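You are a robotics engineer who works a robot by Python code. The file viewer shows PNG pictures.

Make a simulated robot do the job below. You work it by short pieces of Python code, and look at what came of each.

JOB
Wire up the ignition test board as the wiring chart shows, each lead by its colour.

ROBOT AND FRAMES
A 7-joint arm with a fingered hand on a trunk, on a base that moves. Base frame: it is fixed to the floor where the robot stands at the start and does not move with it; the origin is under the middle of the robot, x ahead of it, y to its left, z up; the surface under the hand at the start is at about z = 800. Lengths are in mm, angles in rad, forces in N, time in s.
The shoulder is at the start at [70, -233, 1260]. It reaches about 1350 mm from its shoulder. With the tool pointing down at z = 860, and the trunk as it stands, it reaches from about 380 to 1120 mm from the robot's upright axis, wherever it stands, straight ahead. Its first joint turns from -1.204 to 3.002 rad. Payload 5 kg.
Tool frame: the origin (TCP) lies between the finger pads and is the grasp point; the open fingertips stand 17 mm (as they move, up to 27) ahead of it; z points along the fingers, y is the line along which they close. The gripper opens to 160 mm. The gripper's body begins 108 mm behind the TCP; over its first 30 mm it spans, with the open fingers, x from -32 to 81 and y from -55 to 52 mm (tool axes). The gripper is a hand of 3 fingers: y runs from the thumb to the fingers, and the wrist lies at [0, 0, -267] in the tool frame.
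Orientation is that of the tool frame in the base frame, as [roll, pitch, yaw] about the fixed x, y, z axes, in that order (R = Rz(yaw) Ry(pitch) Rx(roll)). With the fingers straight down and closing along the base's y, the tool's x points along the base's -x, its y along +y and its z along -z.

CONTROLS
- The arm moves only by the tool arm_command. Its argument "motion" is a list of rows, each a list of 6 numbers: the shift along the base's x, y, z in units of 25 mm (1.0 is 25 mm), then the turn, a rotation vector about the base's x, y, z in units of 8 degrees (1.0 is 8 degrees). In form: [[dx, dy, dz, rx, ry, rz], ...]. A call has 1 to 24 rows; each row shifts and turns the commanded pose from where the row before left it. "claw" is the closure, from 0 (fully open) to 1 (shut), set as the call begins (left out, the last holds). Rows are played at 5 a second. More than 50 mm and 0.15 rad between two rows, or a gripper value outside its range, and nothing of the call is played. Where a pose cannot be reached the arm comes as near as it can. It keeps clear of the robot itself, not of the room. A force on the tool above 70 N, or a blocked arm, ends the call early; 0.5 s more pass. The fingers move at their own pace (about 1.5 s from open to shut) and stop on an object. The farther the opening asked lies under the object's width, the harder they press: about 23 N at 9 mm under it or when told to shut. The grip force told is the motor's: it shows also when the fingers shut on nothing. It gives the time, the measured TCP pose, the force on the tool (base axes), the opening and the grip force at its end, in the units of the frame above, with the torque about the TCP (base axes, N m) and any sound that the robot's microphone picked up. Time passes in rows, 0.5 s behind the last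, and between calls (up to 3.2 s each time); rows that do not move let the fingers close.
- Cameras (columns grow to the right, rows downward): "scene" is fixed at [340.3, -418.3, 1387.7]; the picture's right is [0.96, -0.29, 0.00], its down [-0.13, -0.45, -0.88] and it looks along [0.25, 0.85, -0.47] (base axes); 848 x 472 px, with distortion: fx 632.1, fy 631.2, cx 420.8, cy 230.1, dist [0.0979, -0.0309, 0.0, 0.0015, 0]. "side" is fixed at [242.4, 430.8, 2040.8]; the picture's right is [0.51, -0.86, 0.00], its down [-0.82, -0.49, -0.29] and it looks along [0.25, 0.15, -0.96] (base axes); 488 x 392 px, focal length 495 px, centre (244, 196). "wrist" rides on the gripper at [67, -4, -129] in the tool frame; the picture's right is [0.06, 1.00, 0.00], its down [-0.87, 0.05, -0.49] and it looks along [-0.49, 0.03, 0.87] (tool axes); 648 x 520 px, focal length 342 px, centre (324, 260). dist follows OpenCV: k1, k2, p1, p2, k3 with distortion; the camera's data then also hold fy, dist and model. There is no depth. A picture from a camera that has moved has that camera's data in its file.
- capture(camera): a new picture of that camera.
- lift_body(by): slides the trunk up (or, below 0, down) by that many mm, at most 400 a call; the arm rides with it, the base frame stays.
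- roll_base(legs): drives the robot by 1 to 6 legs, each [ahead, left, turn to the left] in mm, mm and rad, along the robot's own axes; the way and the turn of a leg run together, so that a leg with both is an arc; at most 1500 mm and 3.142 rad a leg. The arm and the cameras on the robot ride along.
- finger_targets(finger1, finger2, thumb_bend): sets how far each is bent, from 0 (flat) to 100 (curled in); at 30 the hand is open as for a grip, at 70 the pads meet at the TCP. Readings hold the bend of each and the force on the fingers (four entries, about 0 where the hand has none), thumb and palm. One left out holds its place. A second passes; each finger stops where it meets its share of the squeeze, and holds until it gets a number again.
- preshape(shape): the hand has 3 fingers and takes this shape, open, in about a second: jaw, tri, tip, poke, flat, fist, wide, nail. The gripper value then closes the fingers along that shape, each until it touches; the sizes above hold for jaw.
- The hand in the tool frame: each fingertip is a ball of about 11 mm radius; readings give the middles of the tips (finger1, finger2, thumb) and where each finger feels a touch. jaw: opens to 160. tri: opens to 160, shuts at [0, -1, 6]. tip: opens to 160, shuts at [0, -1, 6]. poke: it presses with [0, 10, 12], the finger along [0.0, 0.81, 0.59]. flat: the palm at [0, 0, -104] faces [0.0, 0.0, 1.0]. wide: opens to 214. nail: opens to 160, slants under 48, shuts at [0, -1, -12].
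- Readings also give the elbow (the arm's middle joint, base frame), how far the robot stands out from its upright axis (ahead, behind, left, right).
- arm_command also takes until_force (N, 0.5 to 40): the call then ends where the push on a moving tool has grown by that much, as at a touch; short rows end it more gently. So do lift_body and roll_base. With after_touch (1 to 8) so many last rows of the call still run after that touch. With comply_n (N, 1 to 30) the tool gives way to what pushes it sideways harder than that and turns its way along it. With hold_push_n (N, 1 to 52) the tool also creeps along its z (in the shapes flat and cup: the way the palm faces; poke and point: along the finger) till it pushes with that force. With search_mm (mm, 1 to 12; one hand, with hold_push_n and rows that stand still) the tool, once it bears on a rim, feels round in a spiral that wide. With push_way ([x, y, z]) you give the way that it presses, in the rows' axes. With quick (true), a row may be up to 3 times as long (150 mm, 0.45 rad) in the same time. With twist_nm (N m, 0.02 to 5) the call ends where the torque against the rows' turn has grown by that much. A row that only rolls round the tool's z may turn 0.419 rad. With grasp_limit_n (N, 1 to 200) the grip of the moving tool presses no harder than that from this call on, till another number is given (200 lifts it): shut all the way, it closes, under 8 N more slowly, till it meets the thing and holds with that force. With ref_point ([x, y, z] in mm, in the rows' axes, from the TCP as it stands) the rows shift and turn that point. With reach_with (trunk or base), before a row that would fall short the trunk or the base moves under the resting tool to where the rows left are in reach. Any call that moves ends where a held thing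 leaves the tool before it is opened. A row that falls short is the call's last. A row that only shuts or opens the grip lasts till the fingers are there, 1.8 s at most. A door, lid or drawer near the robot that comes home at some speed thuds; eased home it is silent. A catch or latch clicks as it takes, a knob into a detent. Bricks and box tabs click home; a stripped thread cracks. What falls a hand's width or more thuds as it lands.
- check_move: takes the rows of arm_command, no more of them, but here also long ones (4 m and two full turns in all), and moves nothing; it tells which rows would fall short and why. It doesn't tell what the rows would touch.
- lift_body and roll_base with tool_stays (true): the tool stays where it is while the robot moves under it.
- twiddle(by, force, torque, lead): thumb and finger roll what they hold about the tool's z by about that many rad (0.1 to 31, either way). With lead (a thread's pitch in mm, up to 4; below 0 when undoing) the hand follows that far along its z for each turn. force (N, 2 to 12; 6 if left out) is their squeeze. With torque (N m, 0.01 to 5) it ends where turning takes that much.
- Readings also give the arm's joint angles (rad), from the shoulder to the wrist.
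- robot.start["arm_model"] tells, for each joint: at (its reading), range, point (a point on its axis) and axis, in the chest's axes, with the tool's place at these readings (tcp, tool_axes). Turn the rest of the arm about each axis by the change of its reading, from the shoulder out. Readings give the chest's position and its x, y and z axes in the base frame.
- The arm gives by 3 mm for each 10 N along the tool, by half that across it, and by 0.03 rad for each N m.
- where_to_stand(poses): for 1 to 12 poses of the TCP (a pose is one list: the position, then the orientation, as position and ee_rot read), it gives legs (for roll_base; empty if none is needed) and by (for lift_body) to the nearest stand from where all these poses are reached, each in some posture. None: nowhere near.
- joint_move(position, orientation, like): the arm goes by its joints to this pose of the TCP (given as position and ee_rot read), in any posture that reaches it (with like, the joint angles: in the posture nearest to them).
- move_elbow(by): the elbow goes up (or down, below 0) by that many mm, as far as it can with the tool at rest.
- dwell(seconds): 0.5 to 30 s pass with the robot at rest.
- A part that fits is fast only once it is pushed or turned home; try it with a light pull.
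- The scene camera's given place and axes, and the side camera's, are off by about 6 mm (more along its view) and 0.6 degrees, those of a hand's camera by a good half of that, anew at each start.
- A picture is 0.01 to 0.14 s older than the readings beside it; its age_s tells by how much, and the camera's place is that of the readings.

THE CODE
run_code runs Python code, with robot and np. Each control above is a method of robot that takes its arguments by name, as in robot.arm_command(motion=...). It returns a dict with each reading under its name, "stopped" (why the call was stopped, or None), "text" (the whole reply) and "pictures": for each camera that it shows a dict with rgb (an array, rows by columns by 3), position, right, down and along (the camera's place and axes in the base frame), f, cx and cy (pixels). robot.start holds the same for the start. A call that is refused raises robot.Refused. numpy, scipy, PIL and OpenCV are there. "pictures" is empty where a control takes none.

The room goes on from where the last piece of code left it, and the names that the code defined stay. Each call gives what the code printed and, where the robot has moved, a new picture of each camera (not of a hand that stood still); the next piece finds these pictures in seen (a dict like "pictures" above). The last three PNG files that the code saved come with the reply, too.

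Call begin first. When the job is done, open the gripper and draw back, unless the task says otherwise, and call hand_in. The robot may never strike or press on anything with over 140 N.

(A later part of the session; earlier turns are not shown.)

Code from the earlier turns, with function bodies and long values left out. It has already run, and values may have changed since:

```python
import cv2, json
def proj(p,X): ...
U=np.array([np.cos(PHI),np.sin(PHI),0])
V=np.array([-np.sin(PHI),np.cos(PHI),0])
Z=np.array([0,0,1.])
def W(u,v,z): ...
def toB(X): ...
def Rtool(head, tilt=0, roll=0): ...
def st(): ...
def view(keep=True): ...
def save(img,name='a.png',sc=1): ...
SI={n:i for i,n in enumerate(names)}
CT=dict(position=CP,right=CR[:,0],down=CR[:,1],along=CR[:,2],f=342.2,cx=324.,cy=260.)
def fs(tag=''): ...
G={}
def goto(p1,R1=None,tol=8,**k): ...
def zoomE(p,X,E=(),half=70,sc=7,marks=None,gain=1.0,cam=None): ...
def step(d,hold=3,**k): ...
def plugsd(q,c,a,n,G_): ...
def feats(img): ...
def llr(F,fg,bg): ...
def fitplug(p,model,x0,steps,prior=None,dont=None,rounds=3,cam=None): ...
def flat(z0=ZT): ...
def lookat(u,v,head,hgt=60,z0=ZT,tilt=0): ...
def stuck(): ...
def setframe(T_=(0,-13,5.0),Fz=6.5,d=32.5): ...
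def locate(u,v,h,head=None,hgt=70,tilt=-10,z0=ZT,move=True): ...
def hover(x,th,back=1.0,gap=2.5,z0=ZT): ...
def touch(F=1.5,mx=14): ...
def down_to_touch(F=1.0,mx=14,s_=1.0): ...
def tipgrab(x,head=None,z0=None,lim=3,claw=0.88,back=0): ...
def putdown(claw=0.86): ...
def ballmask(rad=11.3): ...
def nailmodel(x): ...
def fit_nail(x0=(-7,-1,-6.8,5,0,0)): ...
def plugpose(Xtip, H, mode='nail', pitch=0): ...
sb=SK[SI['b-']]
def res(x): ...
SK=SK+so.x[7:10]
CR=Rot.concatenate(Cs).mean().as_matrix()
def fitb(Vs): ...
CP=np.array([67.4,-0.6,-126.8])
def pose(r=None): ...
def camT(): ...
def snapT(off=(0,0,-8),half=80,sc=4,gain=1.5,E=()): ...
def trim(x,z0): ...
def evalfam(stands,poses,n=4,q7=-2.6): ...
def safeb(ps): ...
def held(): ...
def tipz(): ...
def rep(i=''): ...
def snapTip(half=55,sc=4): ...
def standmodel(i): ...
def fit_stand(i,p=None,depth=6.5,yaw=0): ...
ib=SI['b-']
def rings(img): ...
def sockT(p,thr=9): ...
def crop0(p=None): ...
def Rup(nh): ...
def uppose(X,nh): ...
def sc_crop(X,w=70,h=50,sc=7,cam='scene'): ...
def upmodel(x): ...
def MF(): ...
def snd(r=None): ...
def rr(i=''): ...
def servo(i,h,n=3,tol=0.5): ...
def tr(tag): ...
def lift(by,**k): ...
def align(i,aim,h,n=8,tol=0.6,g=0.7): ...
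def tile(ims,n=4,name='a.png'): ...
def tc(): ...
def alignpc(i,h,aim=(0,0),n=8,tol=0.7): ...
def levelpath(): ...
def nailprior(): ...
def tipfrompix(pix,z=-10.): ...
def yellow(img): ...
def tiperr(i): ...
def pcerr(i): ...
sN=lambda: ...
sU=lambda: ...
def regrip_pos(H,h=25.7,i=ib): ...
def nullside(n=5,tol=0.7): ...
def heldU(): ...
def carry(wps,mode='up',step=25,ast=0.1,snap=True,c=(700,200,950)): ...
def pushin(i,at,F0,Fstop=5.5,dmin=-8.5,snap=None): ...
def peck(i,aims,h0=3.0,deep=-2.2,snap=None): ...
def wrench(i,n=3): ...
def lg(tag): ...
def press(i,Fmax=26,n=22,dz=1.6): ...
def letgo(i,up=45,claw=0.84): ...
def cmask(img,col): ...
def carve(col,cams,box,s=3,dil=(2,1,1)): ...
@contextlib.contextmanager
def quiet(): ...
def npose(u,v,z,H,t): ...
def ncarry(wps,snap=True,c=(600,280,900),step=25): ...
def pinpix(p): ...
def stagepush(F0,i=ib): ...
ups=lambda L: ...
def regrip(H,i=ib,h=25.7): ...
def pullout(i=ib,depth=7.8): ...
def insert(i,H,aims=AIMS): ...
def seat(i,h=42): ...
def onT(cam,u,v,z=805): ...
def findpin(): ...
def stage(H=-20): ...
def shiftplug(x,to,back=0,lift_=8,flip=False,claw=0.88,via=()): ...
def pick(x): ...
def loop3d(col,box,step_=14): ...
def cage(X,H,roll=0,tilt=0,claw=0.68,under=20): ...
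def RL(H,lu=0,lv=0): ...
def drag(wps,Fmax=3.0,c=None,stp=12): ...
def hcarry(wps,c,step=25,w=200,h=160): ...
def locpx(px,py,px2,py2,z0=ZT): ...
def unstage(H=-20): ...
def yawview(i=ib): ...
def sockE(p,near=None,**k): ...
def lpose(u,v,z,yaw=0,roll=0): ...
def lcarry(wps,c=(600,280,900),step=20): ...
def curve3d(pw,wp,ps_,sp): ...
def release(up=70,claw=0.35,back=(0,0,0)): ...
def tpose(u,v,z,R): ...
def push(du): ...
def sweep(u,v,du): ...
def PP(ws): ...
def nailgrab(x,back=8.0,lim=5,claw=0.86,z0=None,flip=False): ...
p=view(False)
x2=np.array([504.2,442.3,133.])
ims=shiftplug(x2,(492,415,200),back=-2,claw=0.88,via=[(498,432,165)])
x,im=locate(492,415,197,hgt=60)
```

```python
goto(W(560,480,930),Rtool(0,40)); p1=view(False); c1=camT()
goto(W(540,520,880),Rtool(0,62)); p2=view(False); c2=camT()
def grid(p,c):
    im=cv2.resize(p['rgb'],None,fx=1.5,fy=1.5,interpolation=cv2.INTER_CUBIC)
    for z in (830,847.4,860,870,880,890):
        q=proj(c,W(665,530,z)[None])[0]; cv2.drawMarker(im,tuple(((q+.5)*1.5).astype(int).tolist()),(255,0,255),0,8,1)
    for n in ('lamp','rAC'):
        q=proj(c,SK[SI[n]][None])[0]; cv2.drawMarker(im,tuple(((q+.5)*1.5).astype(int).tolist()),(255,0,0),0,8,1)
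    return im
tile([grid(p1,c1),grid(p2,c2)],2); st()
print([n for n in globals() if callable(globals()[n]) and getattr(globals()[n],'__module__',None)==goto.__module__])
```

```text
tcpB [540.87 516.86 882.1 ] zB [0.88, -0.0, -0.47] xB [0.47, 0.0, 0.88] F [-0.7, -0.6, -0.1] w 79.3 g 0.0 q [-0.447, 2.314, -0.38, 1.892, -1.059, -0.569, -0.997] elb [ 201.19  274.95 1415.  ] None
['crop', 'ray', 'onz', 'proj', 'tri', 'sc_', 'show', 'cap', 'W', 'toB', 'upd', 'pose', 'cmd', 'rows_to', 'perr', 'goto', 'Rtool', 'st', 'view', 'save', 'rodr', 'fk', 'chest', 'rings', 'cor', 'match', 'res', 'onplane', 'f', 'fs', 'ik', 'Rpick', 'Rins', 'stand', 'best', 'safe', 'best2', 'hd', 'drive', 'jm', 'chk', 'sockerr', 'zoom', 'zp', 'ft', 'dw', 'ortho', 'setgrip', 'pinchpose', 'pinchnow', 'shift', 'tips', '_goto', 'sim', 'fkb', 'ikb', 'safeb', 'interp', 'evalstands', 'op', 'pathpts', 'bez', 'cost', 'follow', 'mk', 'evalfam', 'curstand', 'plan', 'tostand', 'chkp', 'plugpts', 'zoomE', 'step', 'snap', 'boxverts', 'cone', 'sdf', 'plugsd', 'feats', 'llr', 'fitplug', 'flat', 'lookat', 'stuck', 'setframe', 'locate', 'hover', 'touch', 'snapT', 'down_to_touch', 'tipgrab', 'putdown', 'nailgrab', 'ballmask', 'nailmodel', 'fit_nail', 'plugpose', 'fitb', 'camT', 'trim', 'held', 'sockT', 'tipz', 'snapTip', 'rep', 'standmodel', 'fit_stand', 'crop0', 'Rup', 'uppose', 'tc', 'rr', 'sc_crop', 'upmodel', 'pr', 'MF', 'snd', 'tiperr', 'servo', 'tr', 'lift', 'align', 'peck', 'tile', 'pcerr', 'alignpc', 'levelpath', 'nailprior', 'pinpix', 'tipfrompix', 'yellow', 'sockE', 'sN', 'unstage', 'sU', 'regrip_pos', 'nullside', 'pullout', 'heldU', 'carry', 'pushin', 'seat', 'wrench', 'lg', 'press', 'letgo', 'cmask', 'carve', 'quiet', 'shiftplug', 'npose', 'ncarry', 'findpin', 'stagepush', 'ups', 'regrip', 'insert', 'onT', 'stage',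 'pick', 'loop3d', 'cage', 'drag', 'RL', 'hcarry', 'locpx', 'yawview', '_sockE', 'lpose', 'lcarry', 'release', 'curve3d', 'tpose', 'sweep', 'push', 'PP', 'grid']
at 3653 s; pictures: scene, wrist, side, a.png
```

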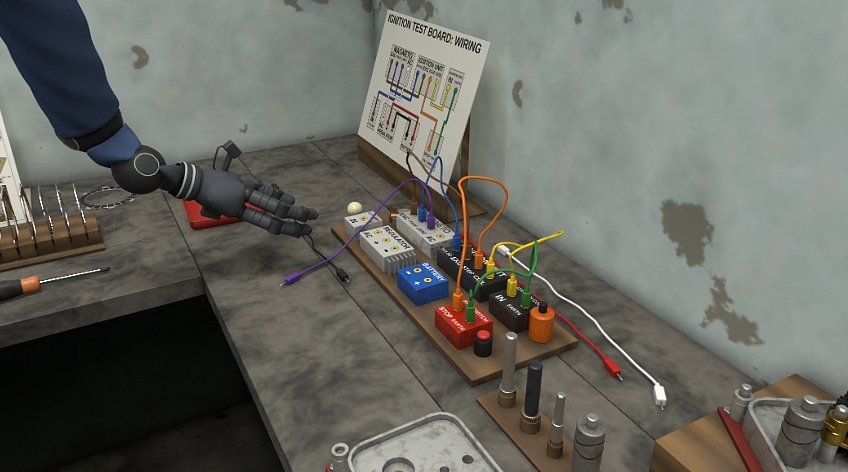

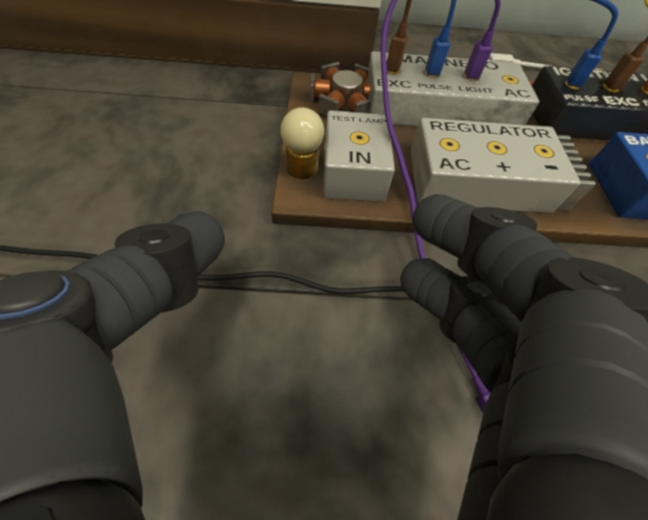

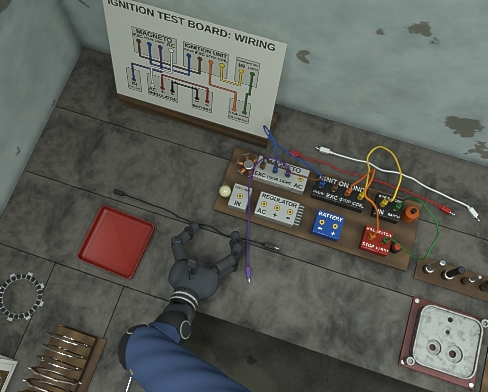

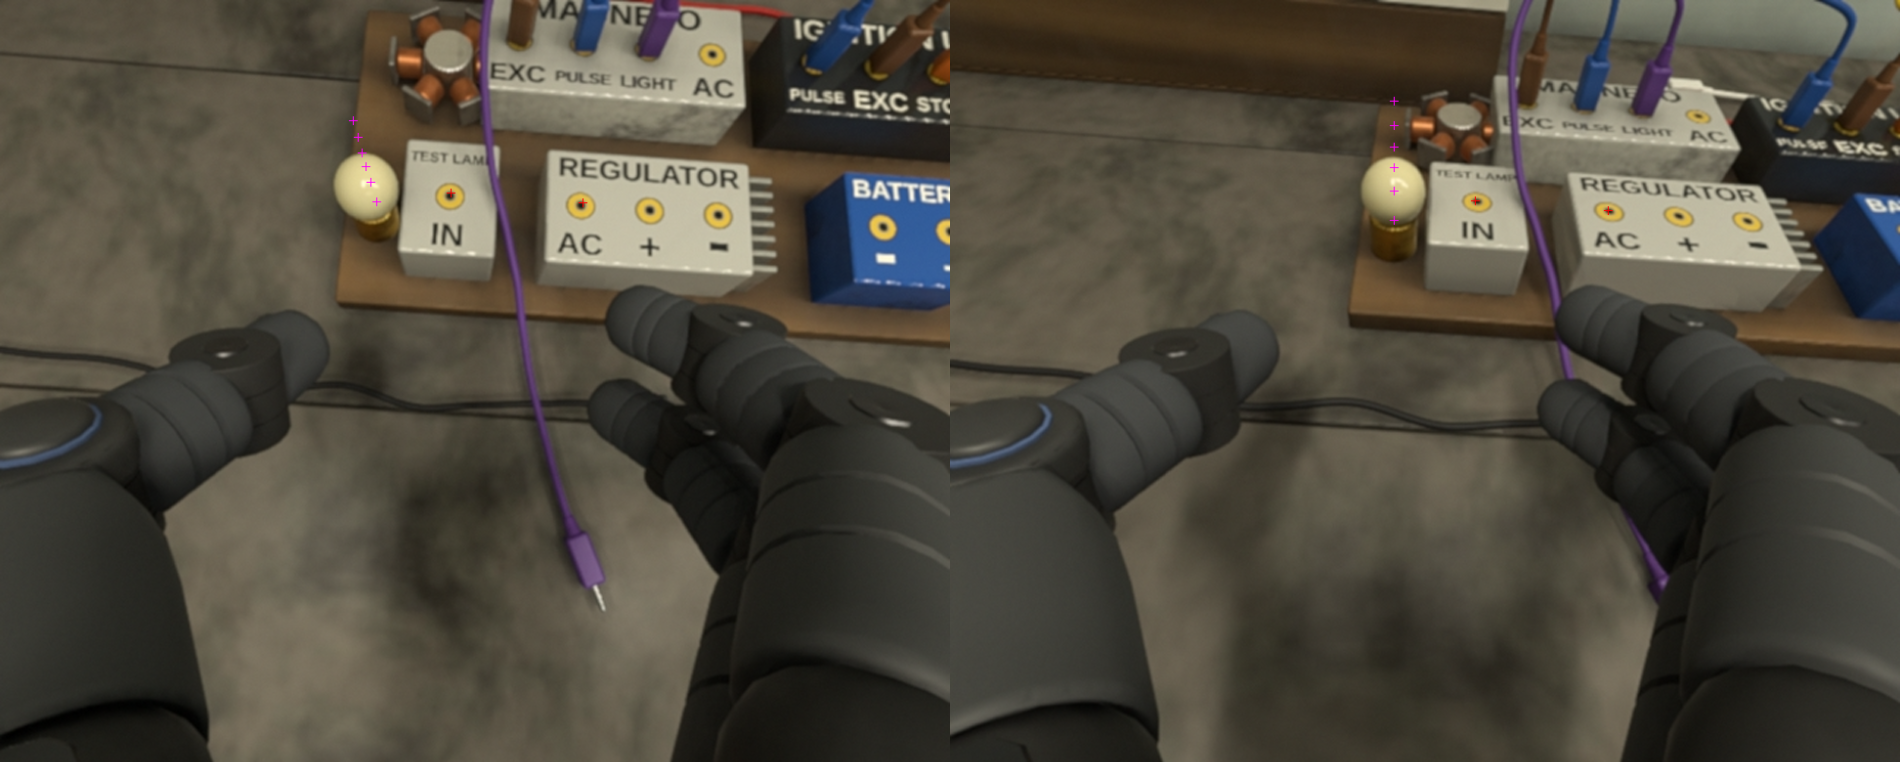

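```python
from scipy.optimize import least_squares
o1=np.array([366.5,186.5])/1.5-.5; o2=np.array([1393-950,189.5])/1.5*(972/950)-.5
o1=np.array([366.5,186.5])/1.5*(972/950)-.5
r=least_squares(lambda X:np.r_[proj(c1,W(*X)[None])[0]-o1,proj(c2,W(*X)[None])[0]-o2],[665,530,850]); print(r.x,r.fun)
print('radius',32/1.5*(972/950)/342*np.linalg.norm(W(*r.x)-c2['position']))
```

```text
[659.38 530.37 852.7 ] [ 0.34  0.11 -0.33 -0.14]
radius 15.849152358603623
at 3653 s; pictures: none, as the robot has not moved
```

```python
goto(W(500,470,930),Rtool(10,20))
goto(W(497,418,900),Rtool(23,0))
ims=nailgrab(x); print(G['c'],G['tip']); assert held(); nailprior()
pN=view(False); tile(ims,3); save(pN['rgb'],'b.png',2.5)
```

```text
trim [492.31 414.76 203.34] [1.8 0.5 0.1] 1.0 0.02
touch 7 [501.08 418.15 797.8 ] err [-0.7  0.2  0. ] [0.14, -0.16, 1.51] [[14.4, 17.8, -2.5], None, None]
 [74.0, 73.0, 59.0] [[15.1, 12.1, -11.9], [-15.1, 14.6, -11.4], [-0.3, -15.2, -13.5]] [1.6, 3.8, 0.0, 0.0, 5.6, 0.0] 6.7 5.2
[[12.4, 5.6, -8.2], [-14.7, 7.2, -9.2], [-1.7, -6.9, -11.3]]
 [74.0, 73.0, 59.0] [[15.1, 12.1, -11.9], [-15.1, 14.6, -11.4], [0.3, -16.0, -13.3]] [1.2, 2.4, 0.0, 0.0, 4.1, 0.0] 6.3 4.9
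[[12.5, 4.0, -8.7], [-13.6, 5.1, -11.6], [-1.0, -6.1, -11.9]] None
in hand [-9.5  -0.98 -7.2   5.45 -1.18  5.78] tip [-35.88  -3.42  -8.  ] 1.0 0.01
[-9.5  -0.98 -7.2 ] [-35.88  -3.42  -8.  ]
at 3681 s; pictures: scene, wrist, side, a.png, b.png
```

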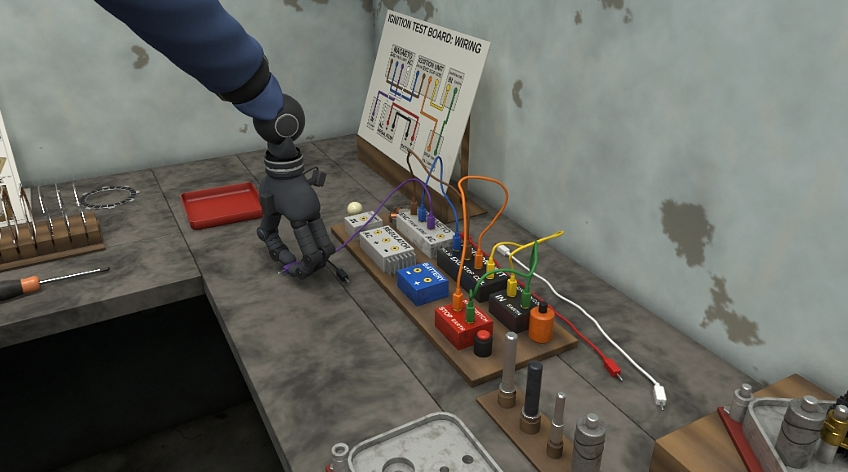

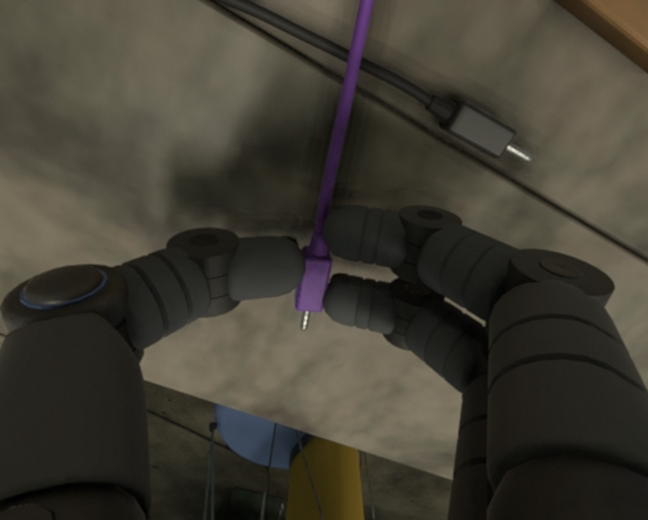

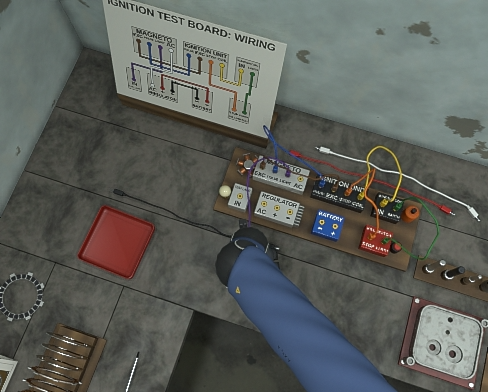

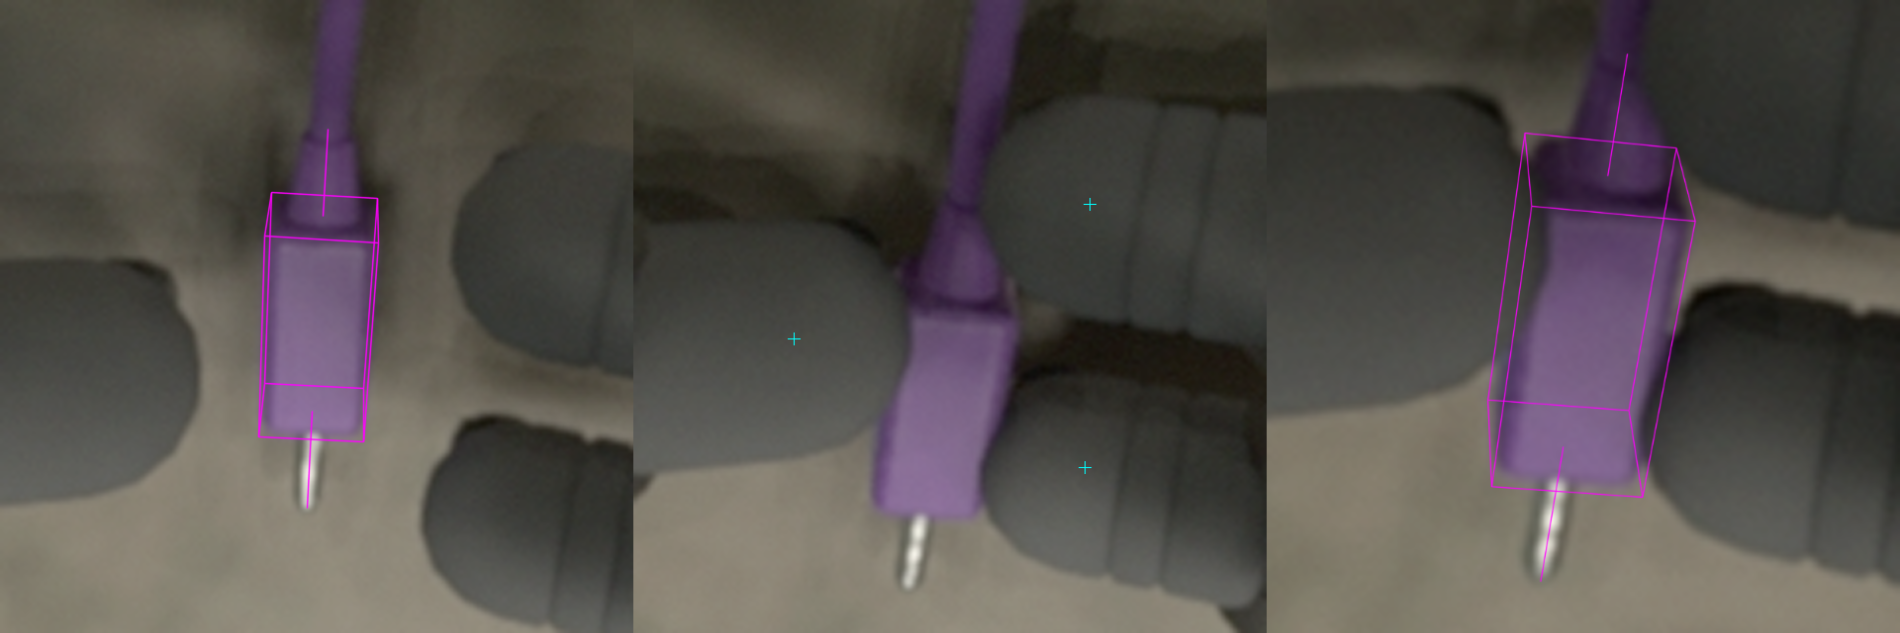

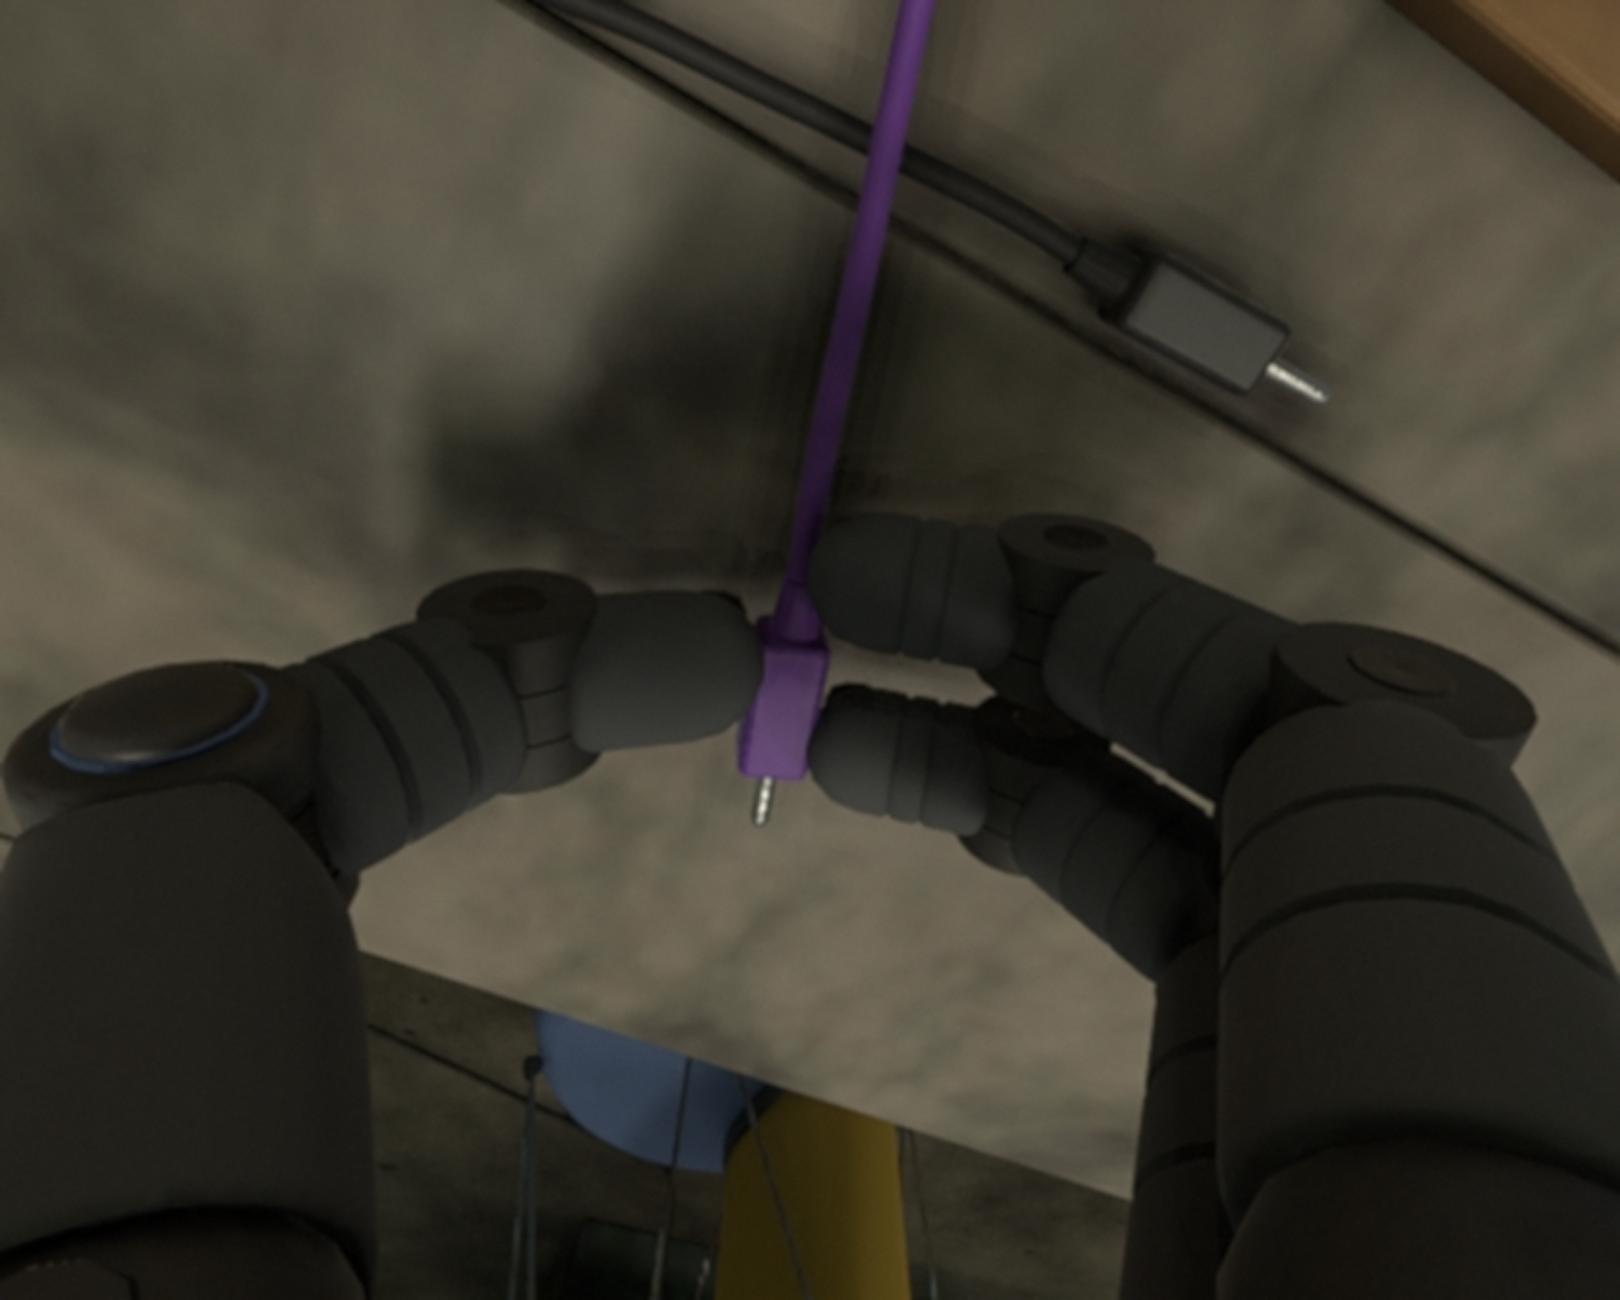

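```python
def rayx(px,py,xx):
    d=CR@np.array([(px/2.5-324)/CT['f'],(py/2.5-260)/CT['f'],1]);return CP+d*(xx-CP[0])/d[0]
for n,px,py,hw,xs in [('th dist',508,600,88,(12,14)),('th kn',160,718,152,(14,17)),('f1 dist',1076,540,78,(26,28)),('f1 kn',1404,672,130,(27,30))]:
    for xx in xs:
        X=rayx(px,py,xx); print(n,X.round(1),'r',round(hw/2.5/CT['f']*((X-CP)@CR[:,2]),1))
ims=ncarry([(480,370,880,15,10),(470,320,930,10,35),(480,280,950,5,62)],c=(620,340,900))
ims2=lcarry([(510,255,945,0,15)],c=(620,340,900)); print(MF())
tile(ims+ims2,3)
```

```text
th dist [ 12.  -39.5 -19. ] r 12.3
th dist [ 14.  -38.1 -22.9] r 11.9
th kn [ 14.  -64.  -53.7] r 15.6
th kn [ 17.  -60.5 -57.8] r 14.7
f1 dist [ 26.   37.7 -19.1] r 10.5
f1 dist [ 28.   35.8 -24.3] r 10.0
f1 kn [ 27.   61.7 -52.7] r 13.1
f1 kn [ 30.   57.  -58.2] r 12.1
[ 1.5   0.29 -1.3 ]
at 3692 s; pictures: scene, wrist, side, a.png
```

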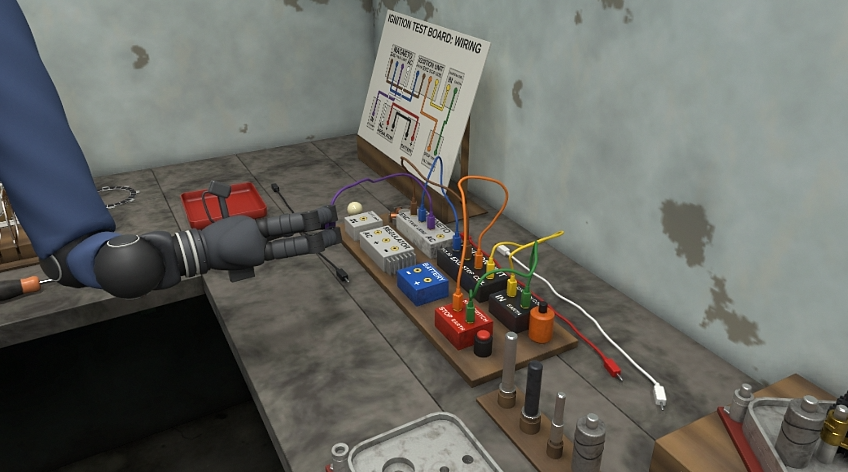

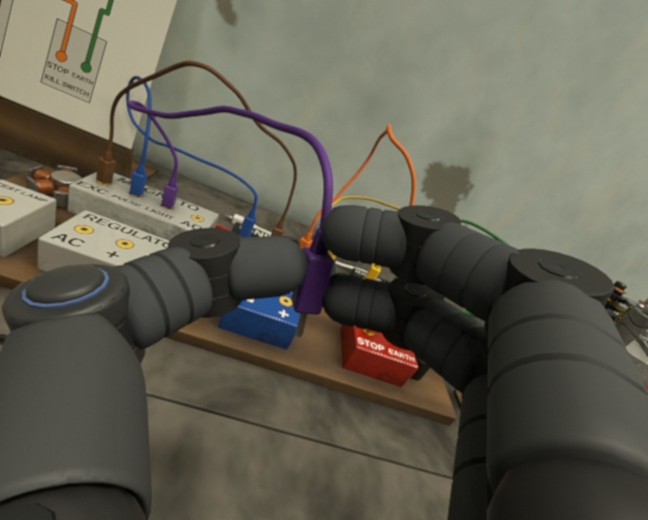

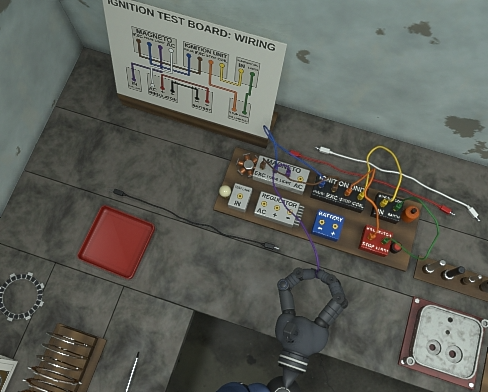

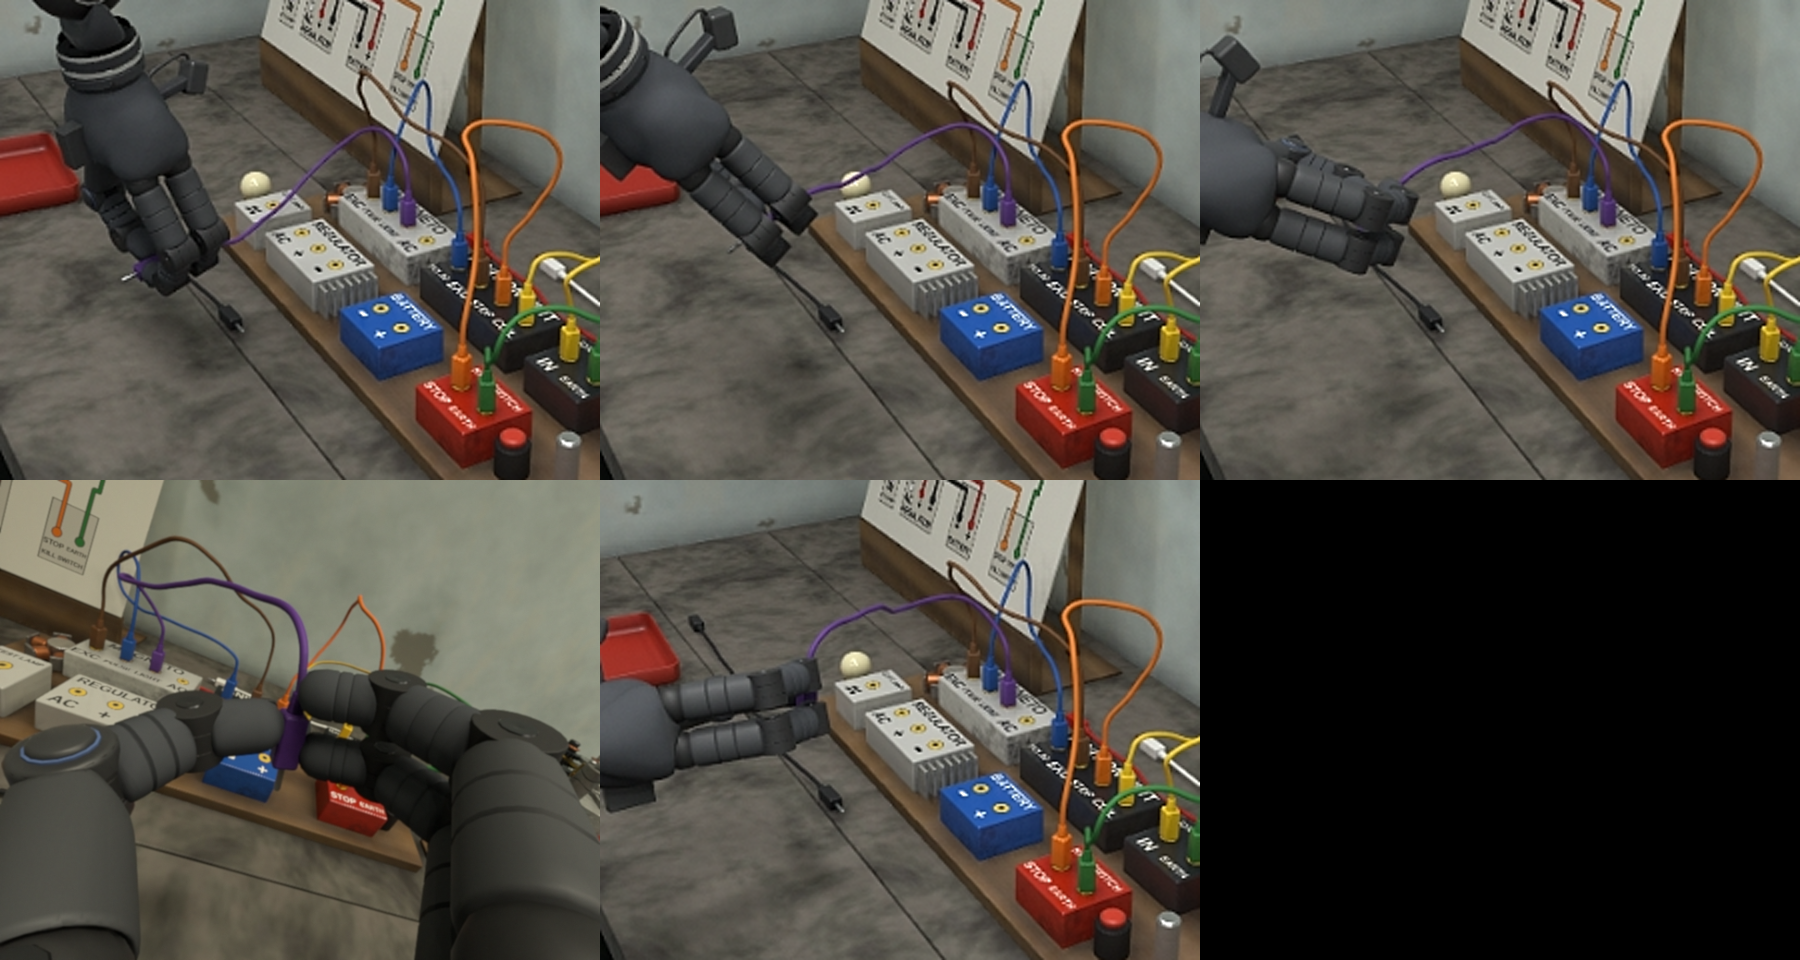

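```python
ims2=lcarry([(560,250,915,0,18),(600,255,885,0,12),(631,260,859,0,0)],c=(680,340,900))
im=findpin(); fs(); print(MF())
tile(ims2[0::2]+ims2[1::2],3); save(im,'b.png')
```

```text
pin [298.64 334.05] 25.75 pitch 14.4 [-36.29  -5.51 -12.81]
 [74.0, 73.0, 60.0] [[15.1, 12.1, -11.9], [-15.1, 14.6, -11.4], [-0.2, -15.1, -12.8]] [1.2, 2.1, 0.0, 0.1, 3.1, 0.0] 5.8 5.1
[ 0.01  0.08 -0.34]
at 3697 s; pictures: scene, wrist, side, a.png, b.png
```

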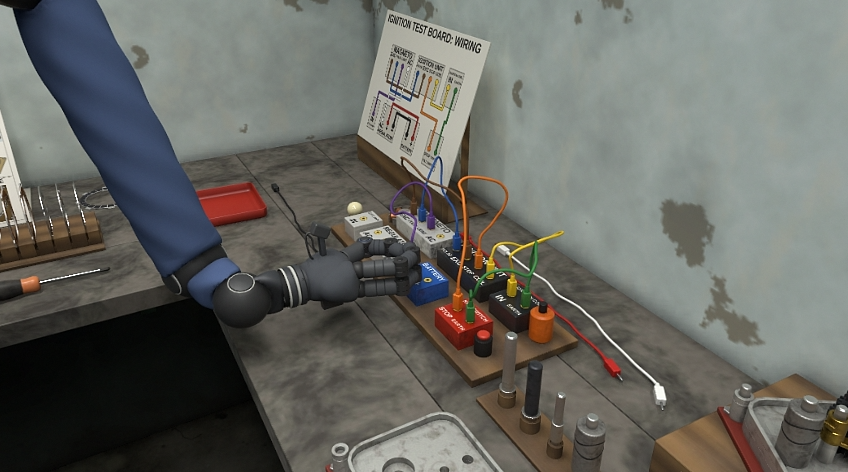

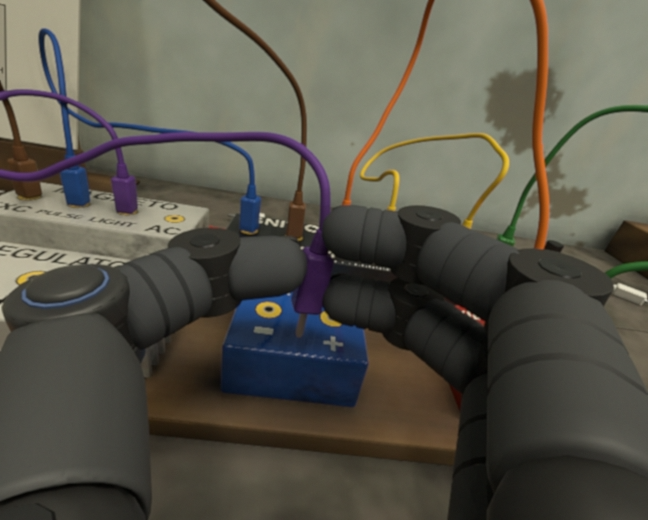

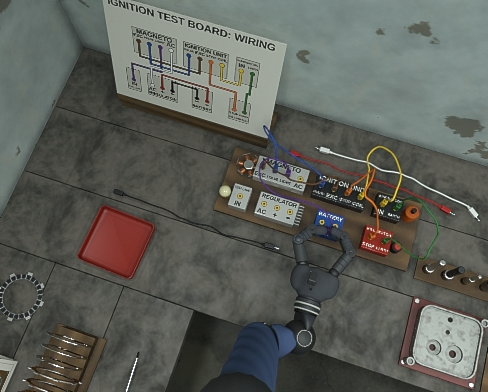

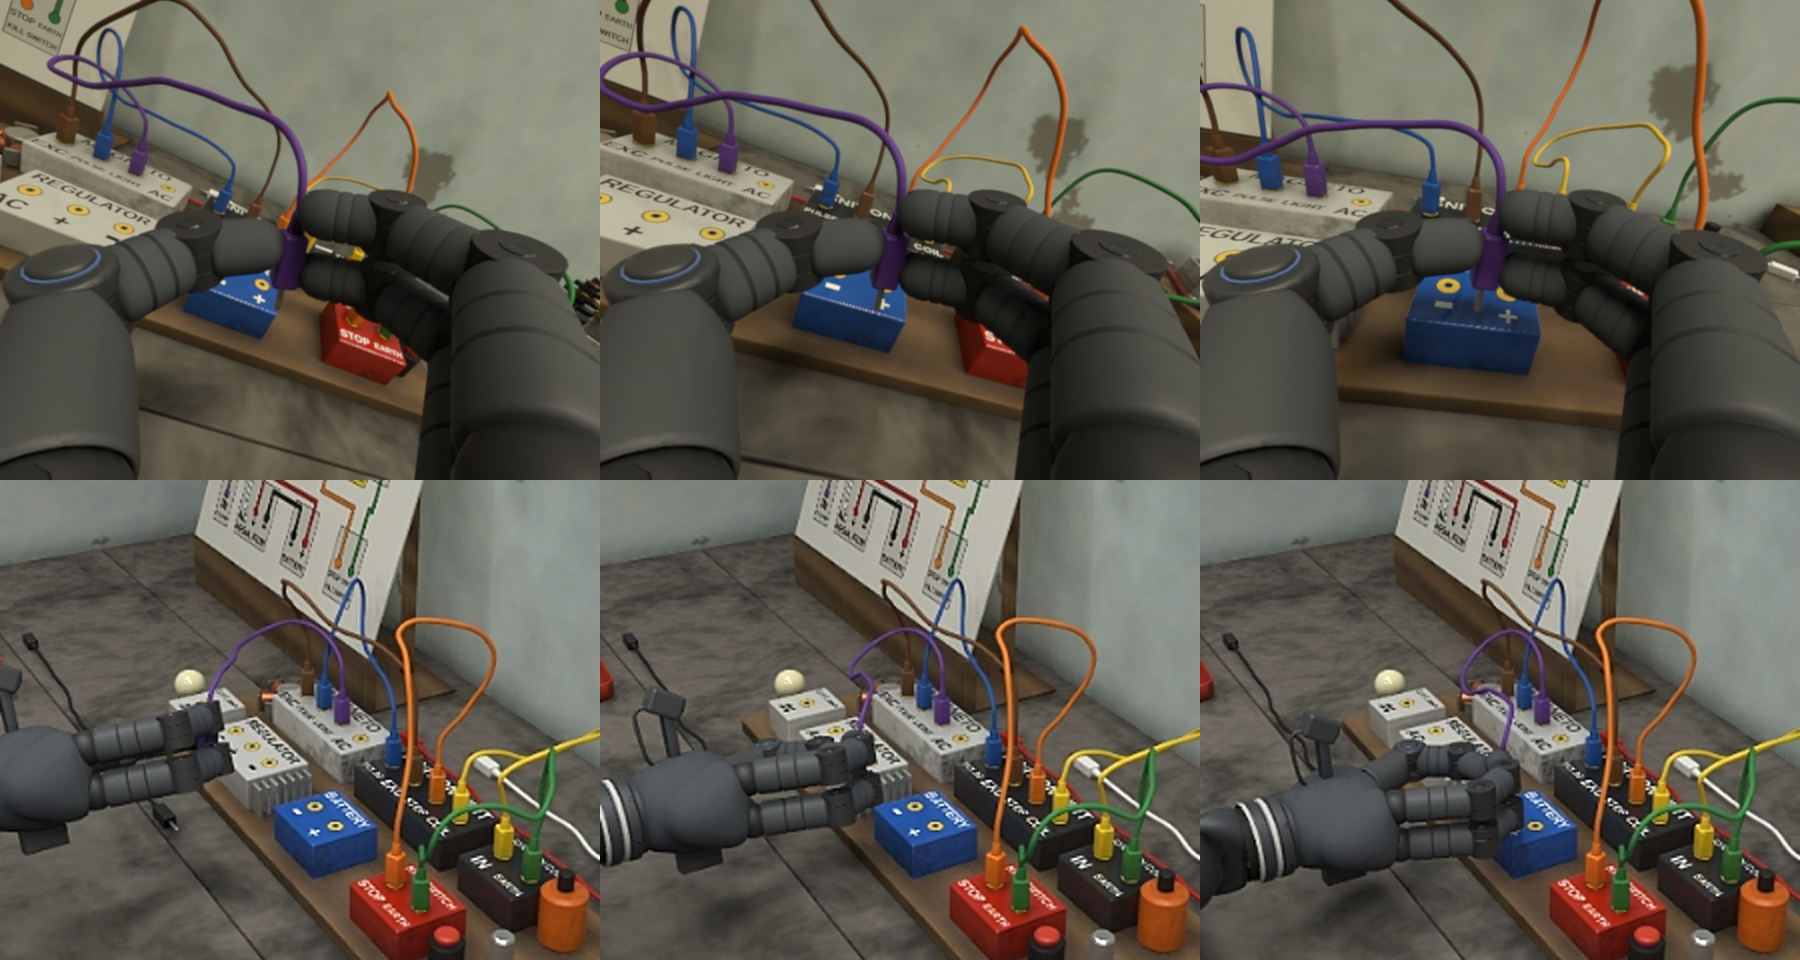

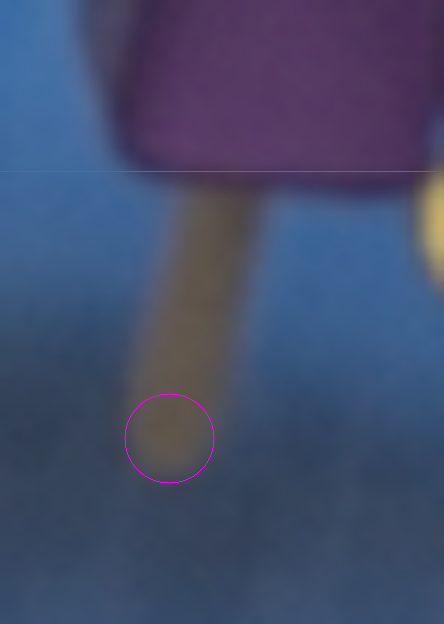

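```python
G['a']=np.array([-np.cos(np.radians(7.5)),-np.sin(np.radians(7.5)),0]); G['pitch']=12; print(tipfrompix(np.array([298.7,333.4]),-12.0))
with quiet(): goto(*plugpose(sb+Z*12-U*8,0),step=15); goto(*plugpose(sb+Z*7,0),step=15)
ok,ims,F0,at=peck(ib,[(-0.8,0),(-2.5,0),(1,0),(-1,-1.8),(-1,1.8)],snap=sN); print(ok,at)
tile(ims,4)
```

```text
[-36.64  -5.6  -12.  ]
aim (-0.8, 0) at [-0.6  0.1  2.6]: [-0.1  0.4  0.8] F0.1 [-1.5  0.2  0.7] F0.2 [-0.7  0.6  0.1] F-0.0 [-0.2  1.1 -1.2] F0.0 [ 0.1  1.7 -2.3] F0.2
True [0.15 1.71]
at 3708 s; pictures: scene, wrist, side, a.png
```

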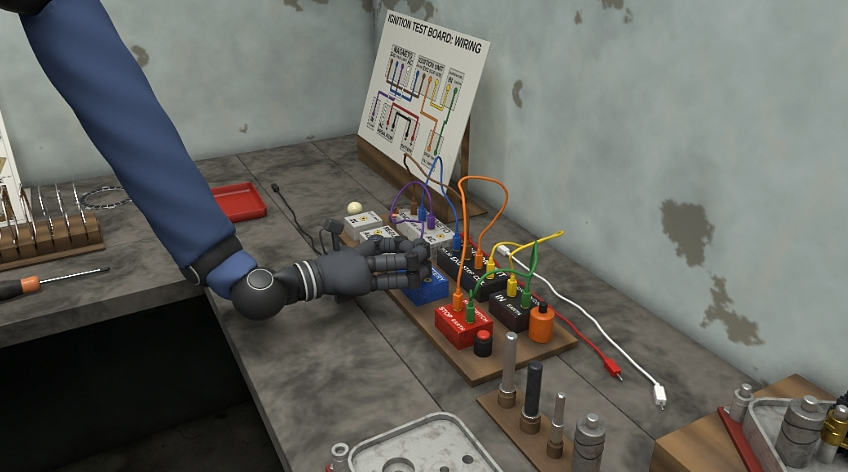

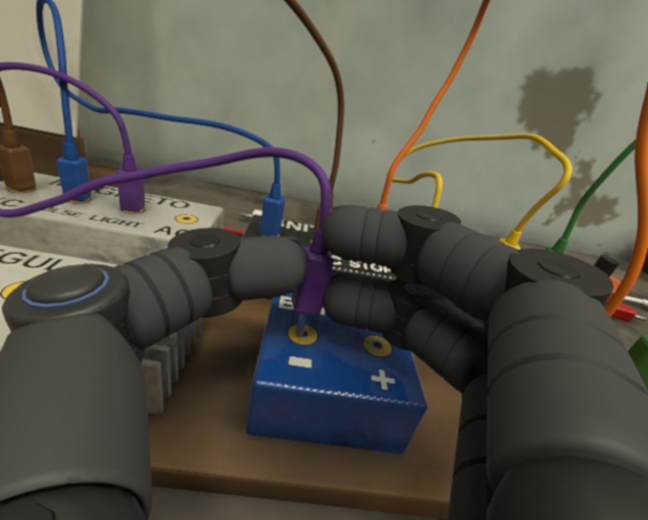

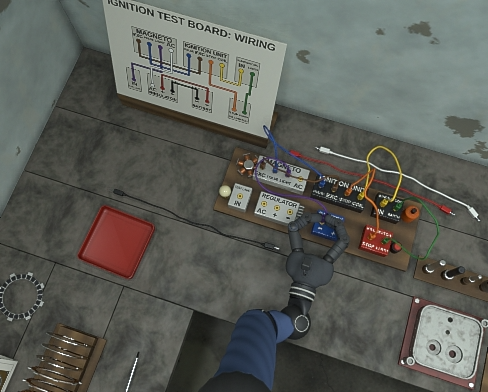

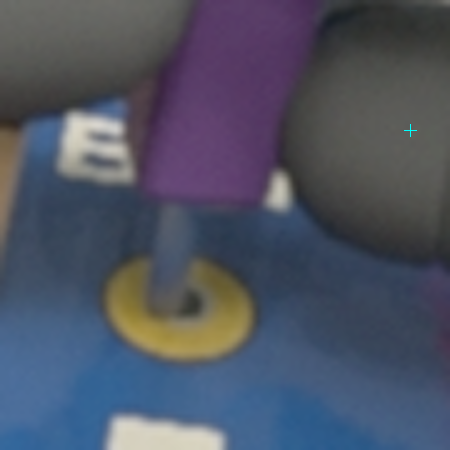

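```python
ims=[]
step(-V*1.3+Z*0.3,3); print(toB(tiperr(ib)[0]).round(1),(MF()-F0).round(1)); ims.append(sN())
for k in range(5):
    d,p=tiperr(ib); step(np.r_[-0.4*(d-W(0.6,0,0))[:2],-1.0],3); d,p=tiperr(ib); F=MF()-F0; print(toB(d).round(1),F.round(1)); ims.append(sN())
    if F[2]>2.5: break
tile(ims,4)
```

```text
[ 1.  -0.7 -2.3] [0.2 0.1 0. ]
[ 0.4 -0.9 -2.8] [0.1 0.5 0.7]
[-0.9  0.1 -2.9] [ 0.6 -0.1  1.5]
[-1.2  0.7 -3.5] [ 0.7 -0.1  0.6]
[ 0.7 -0.3 -5.2] [0.8 0.2 1.2]
[ 2.1 -0.3 -6.5] [0.2 0.1 4. ]
at 3714 s; pictures: scene, wrist, side, a.png
```

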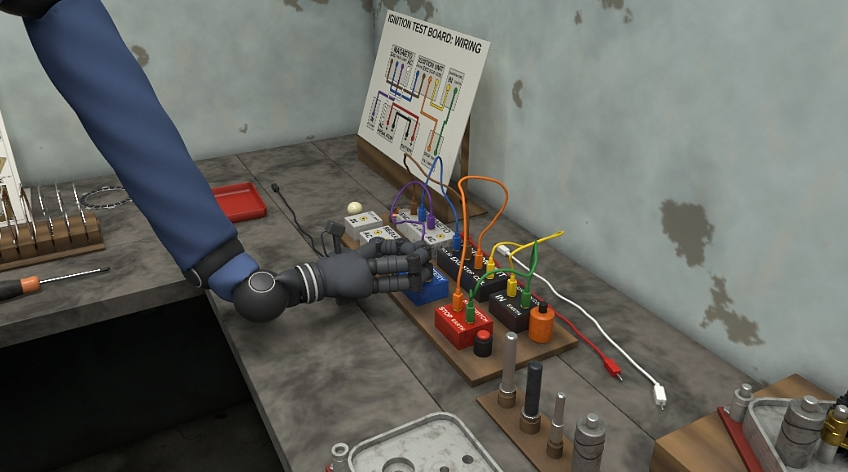

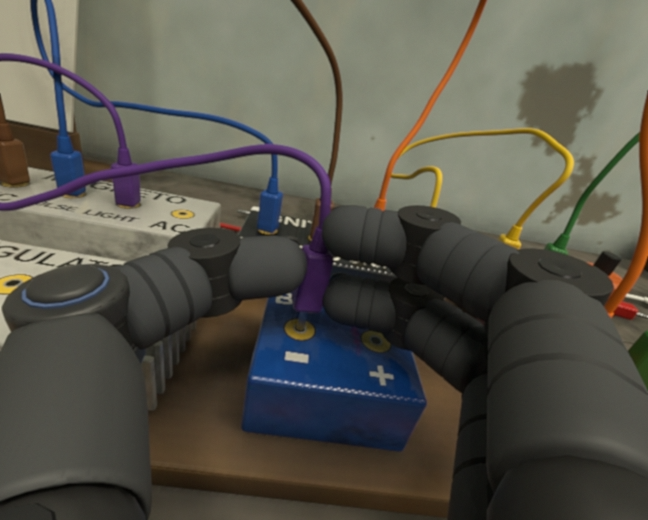

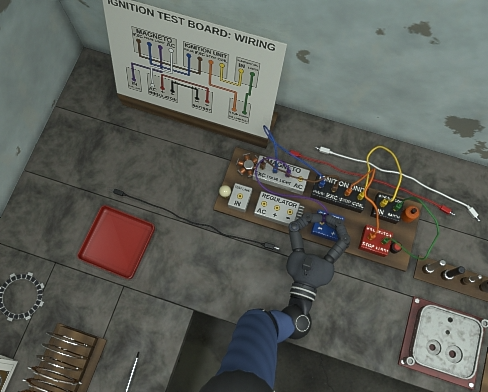

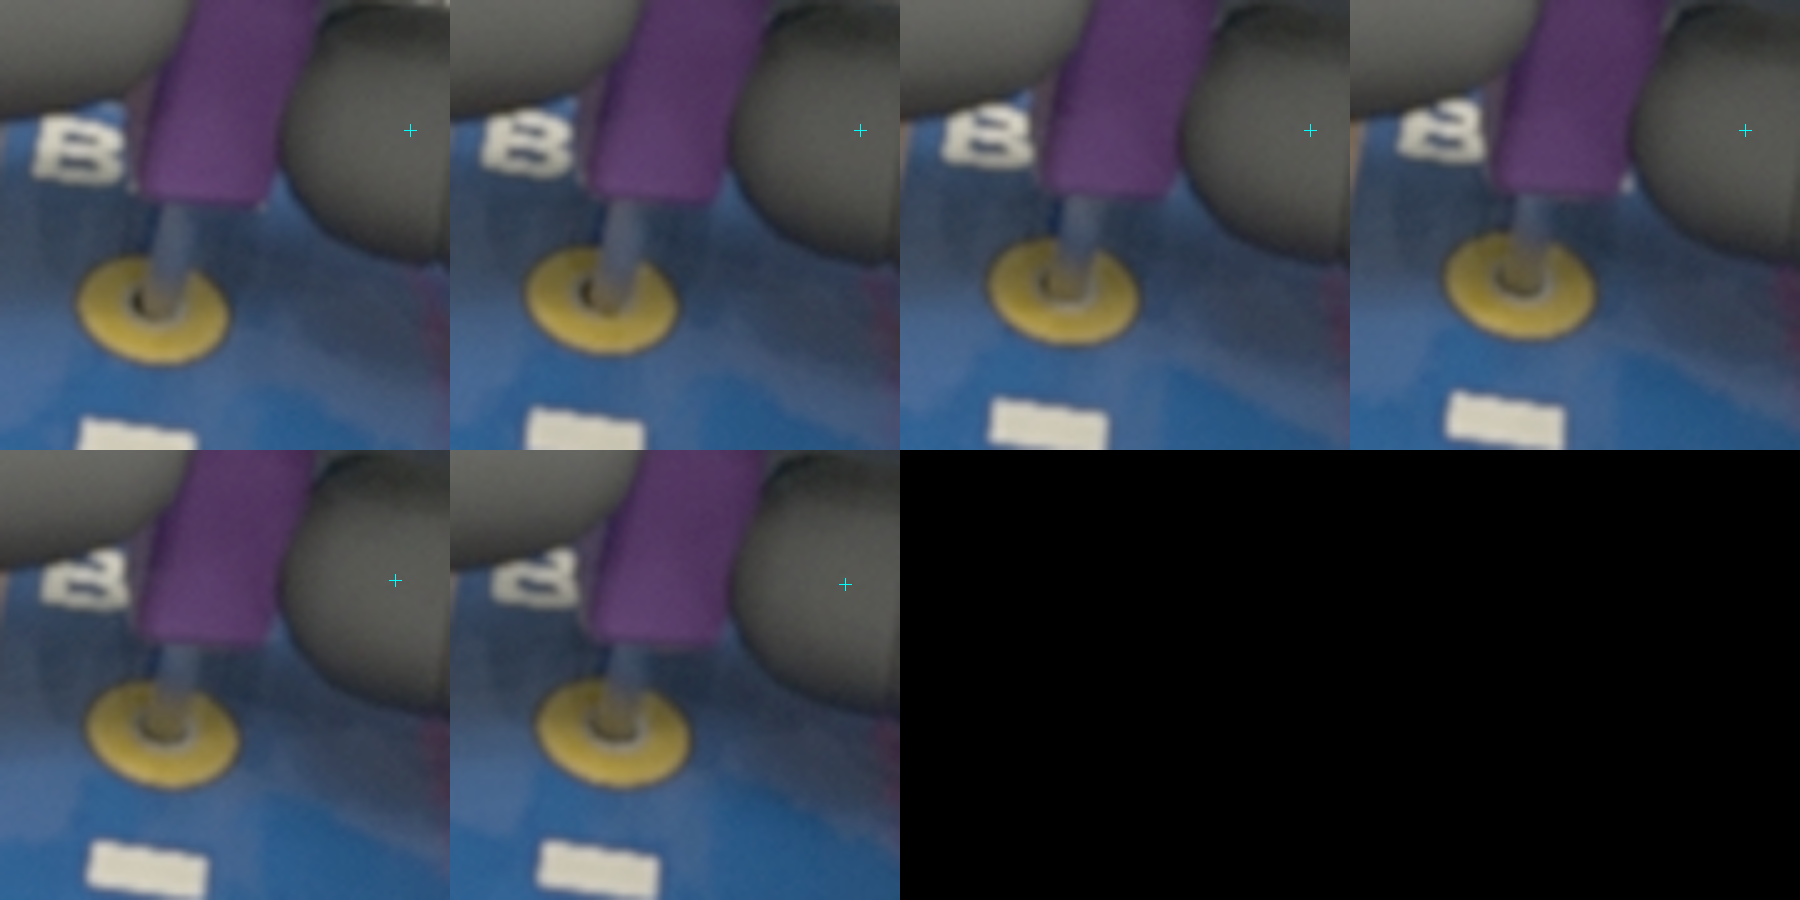

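```python
G['tip']=G['tip']+np.array([2.2,0,0]); G['pitch']=15
ims=[stagepush(F0)]
ims.append(unstage(-23)); ims.append(zoomE(view(False),sb+Z*20,(),40,8,gain=1.5,cam=camT())[0])
tile([cv2.resize(im,(475,475)) for im in ims]+[yawview()],4)
```

```text
[ 0.9 -0.2 -3.6] F[0.4 0.6 5.8] 
[-0.1  0.3 -5.2] F[ 1.4 -0.4  8. ] 
[-0.6  0.6 -7.3] F[ 0.9 -0.5  5.6] 
[-2.1  0.7 -7.3] F[1.1 0.4 4.9] 
[-3.7  0.8 -7.2] F[1.3 0.2 7.6] 
[-3.7  0.8 -7.6] F[0.9 0.7 9.1]
at 3735 s; pictures: scene, wrist, side, a.png
```

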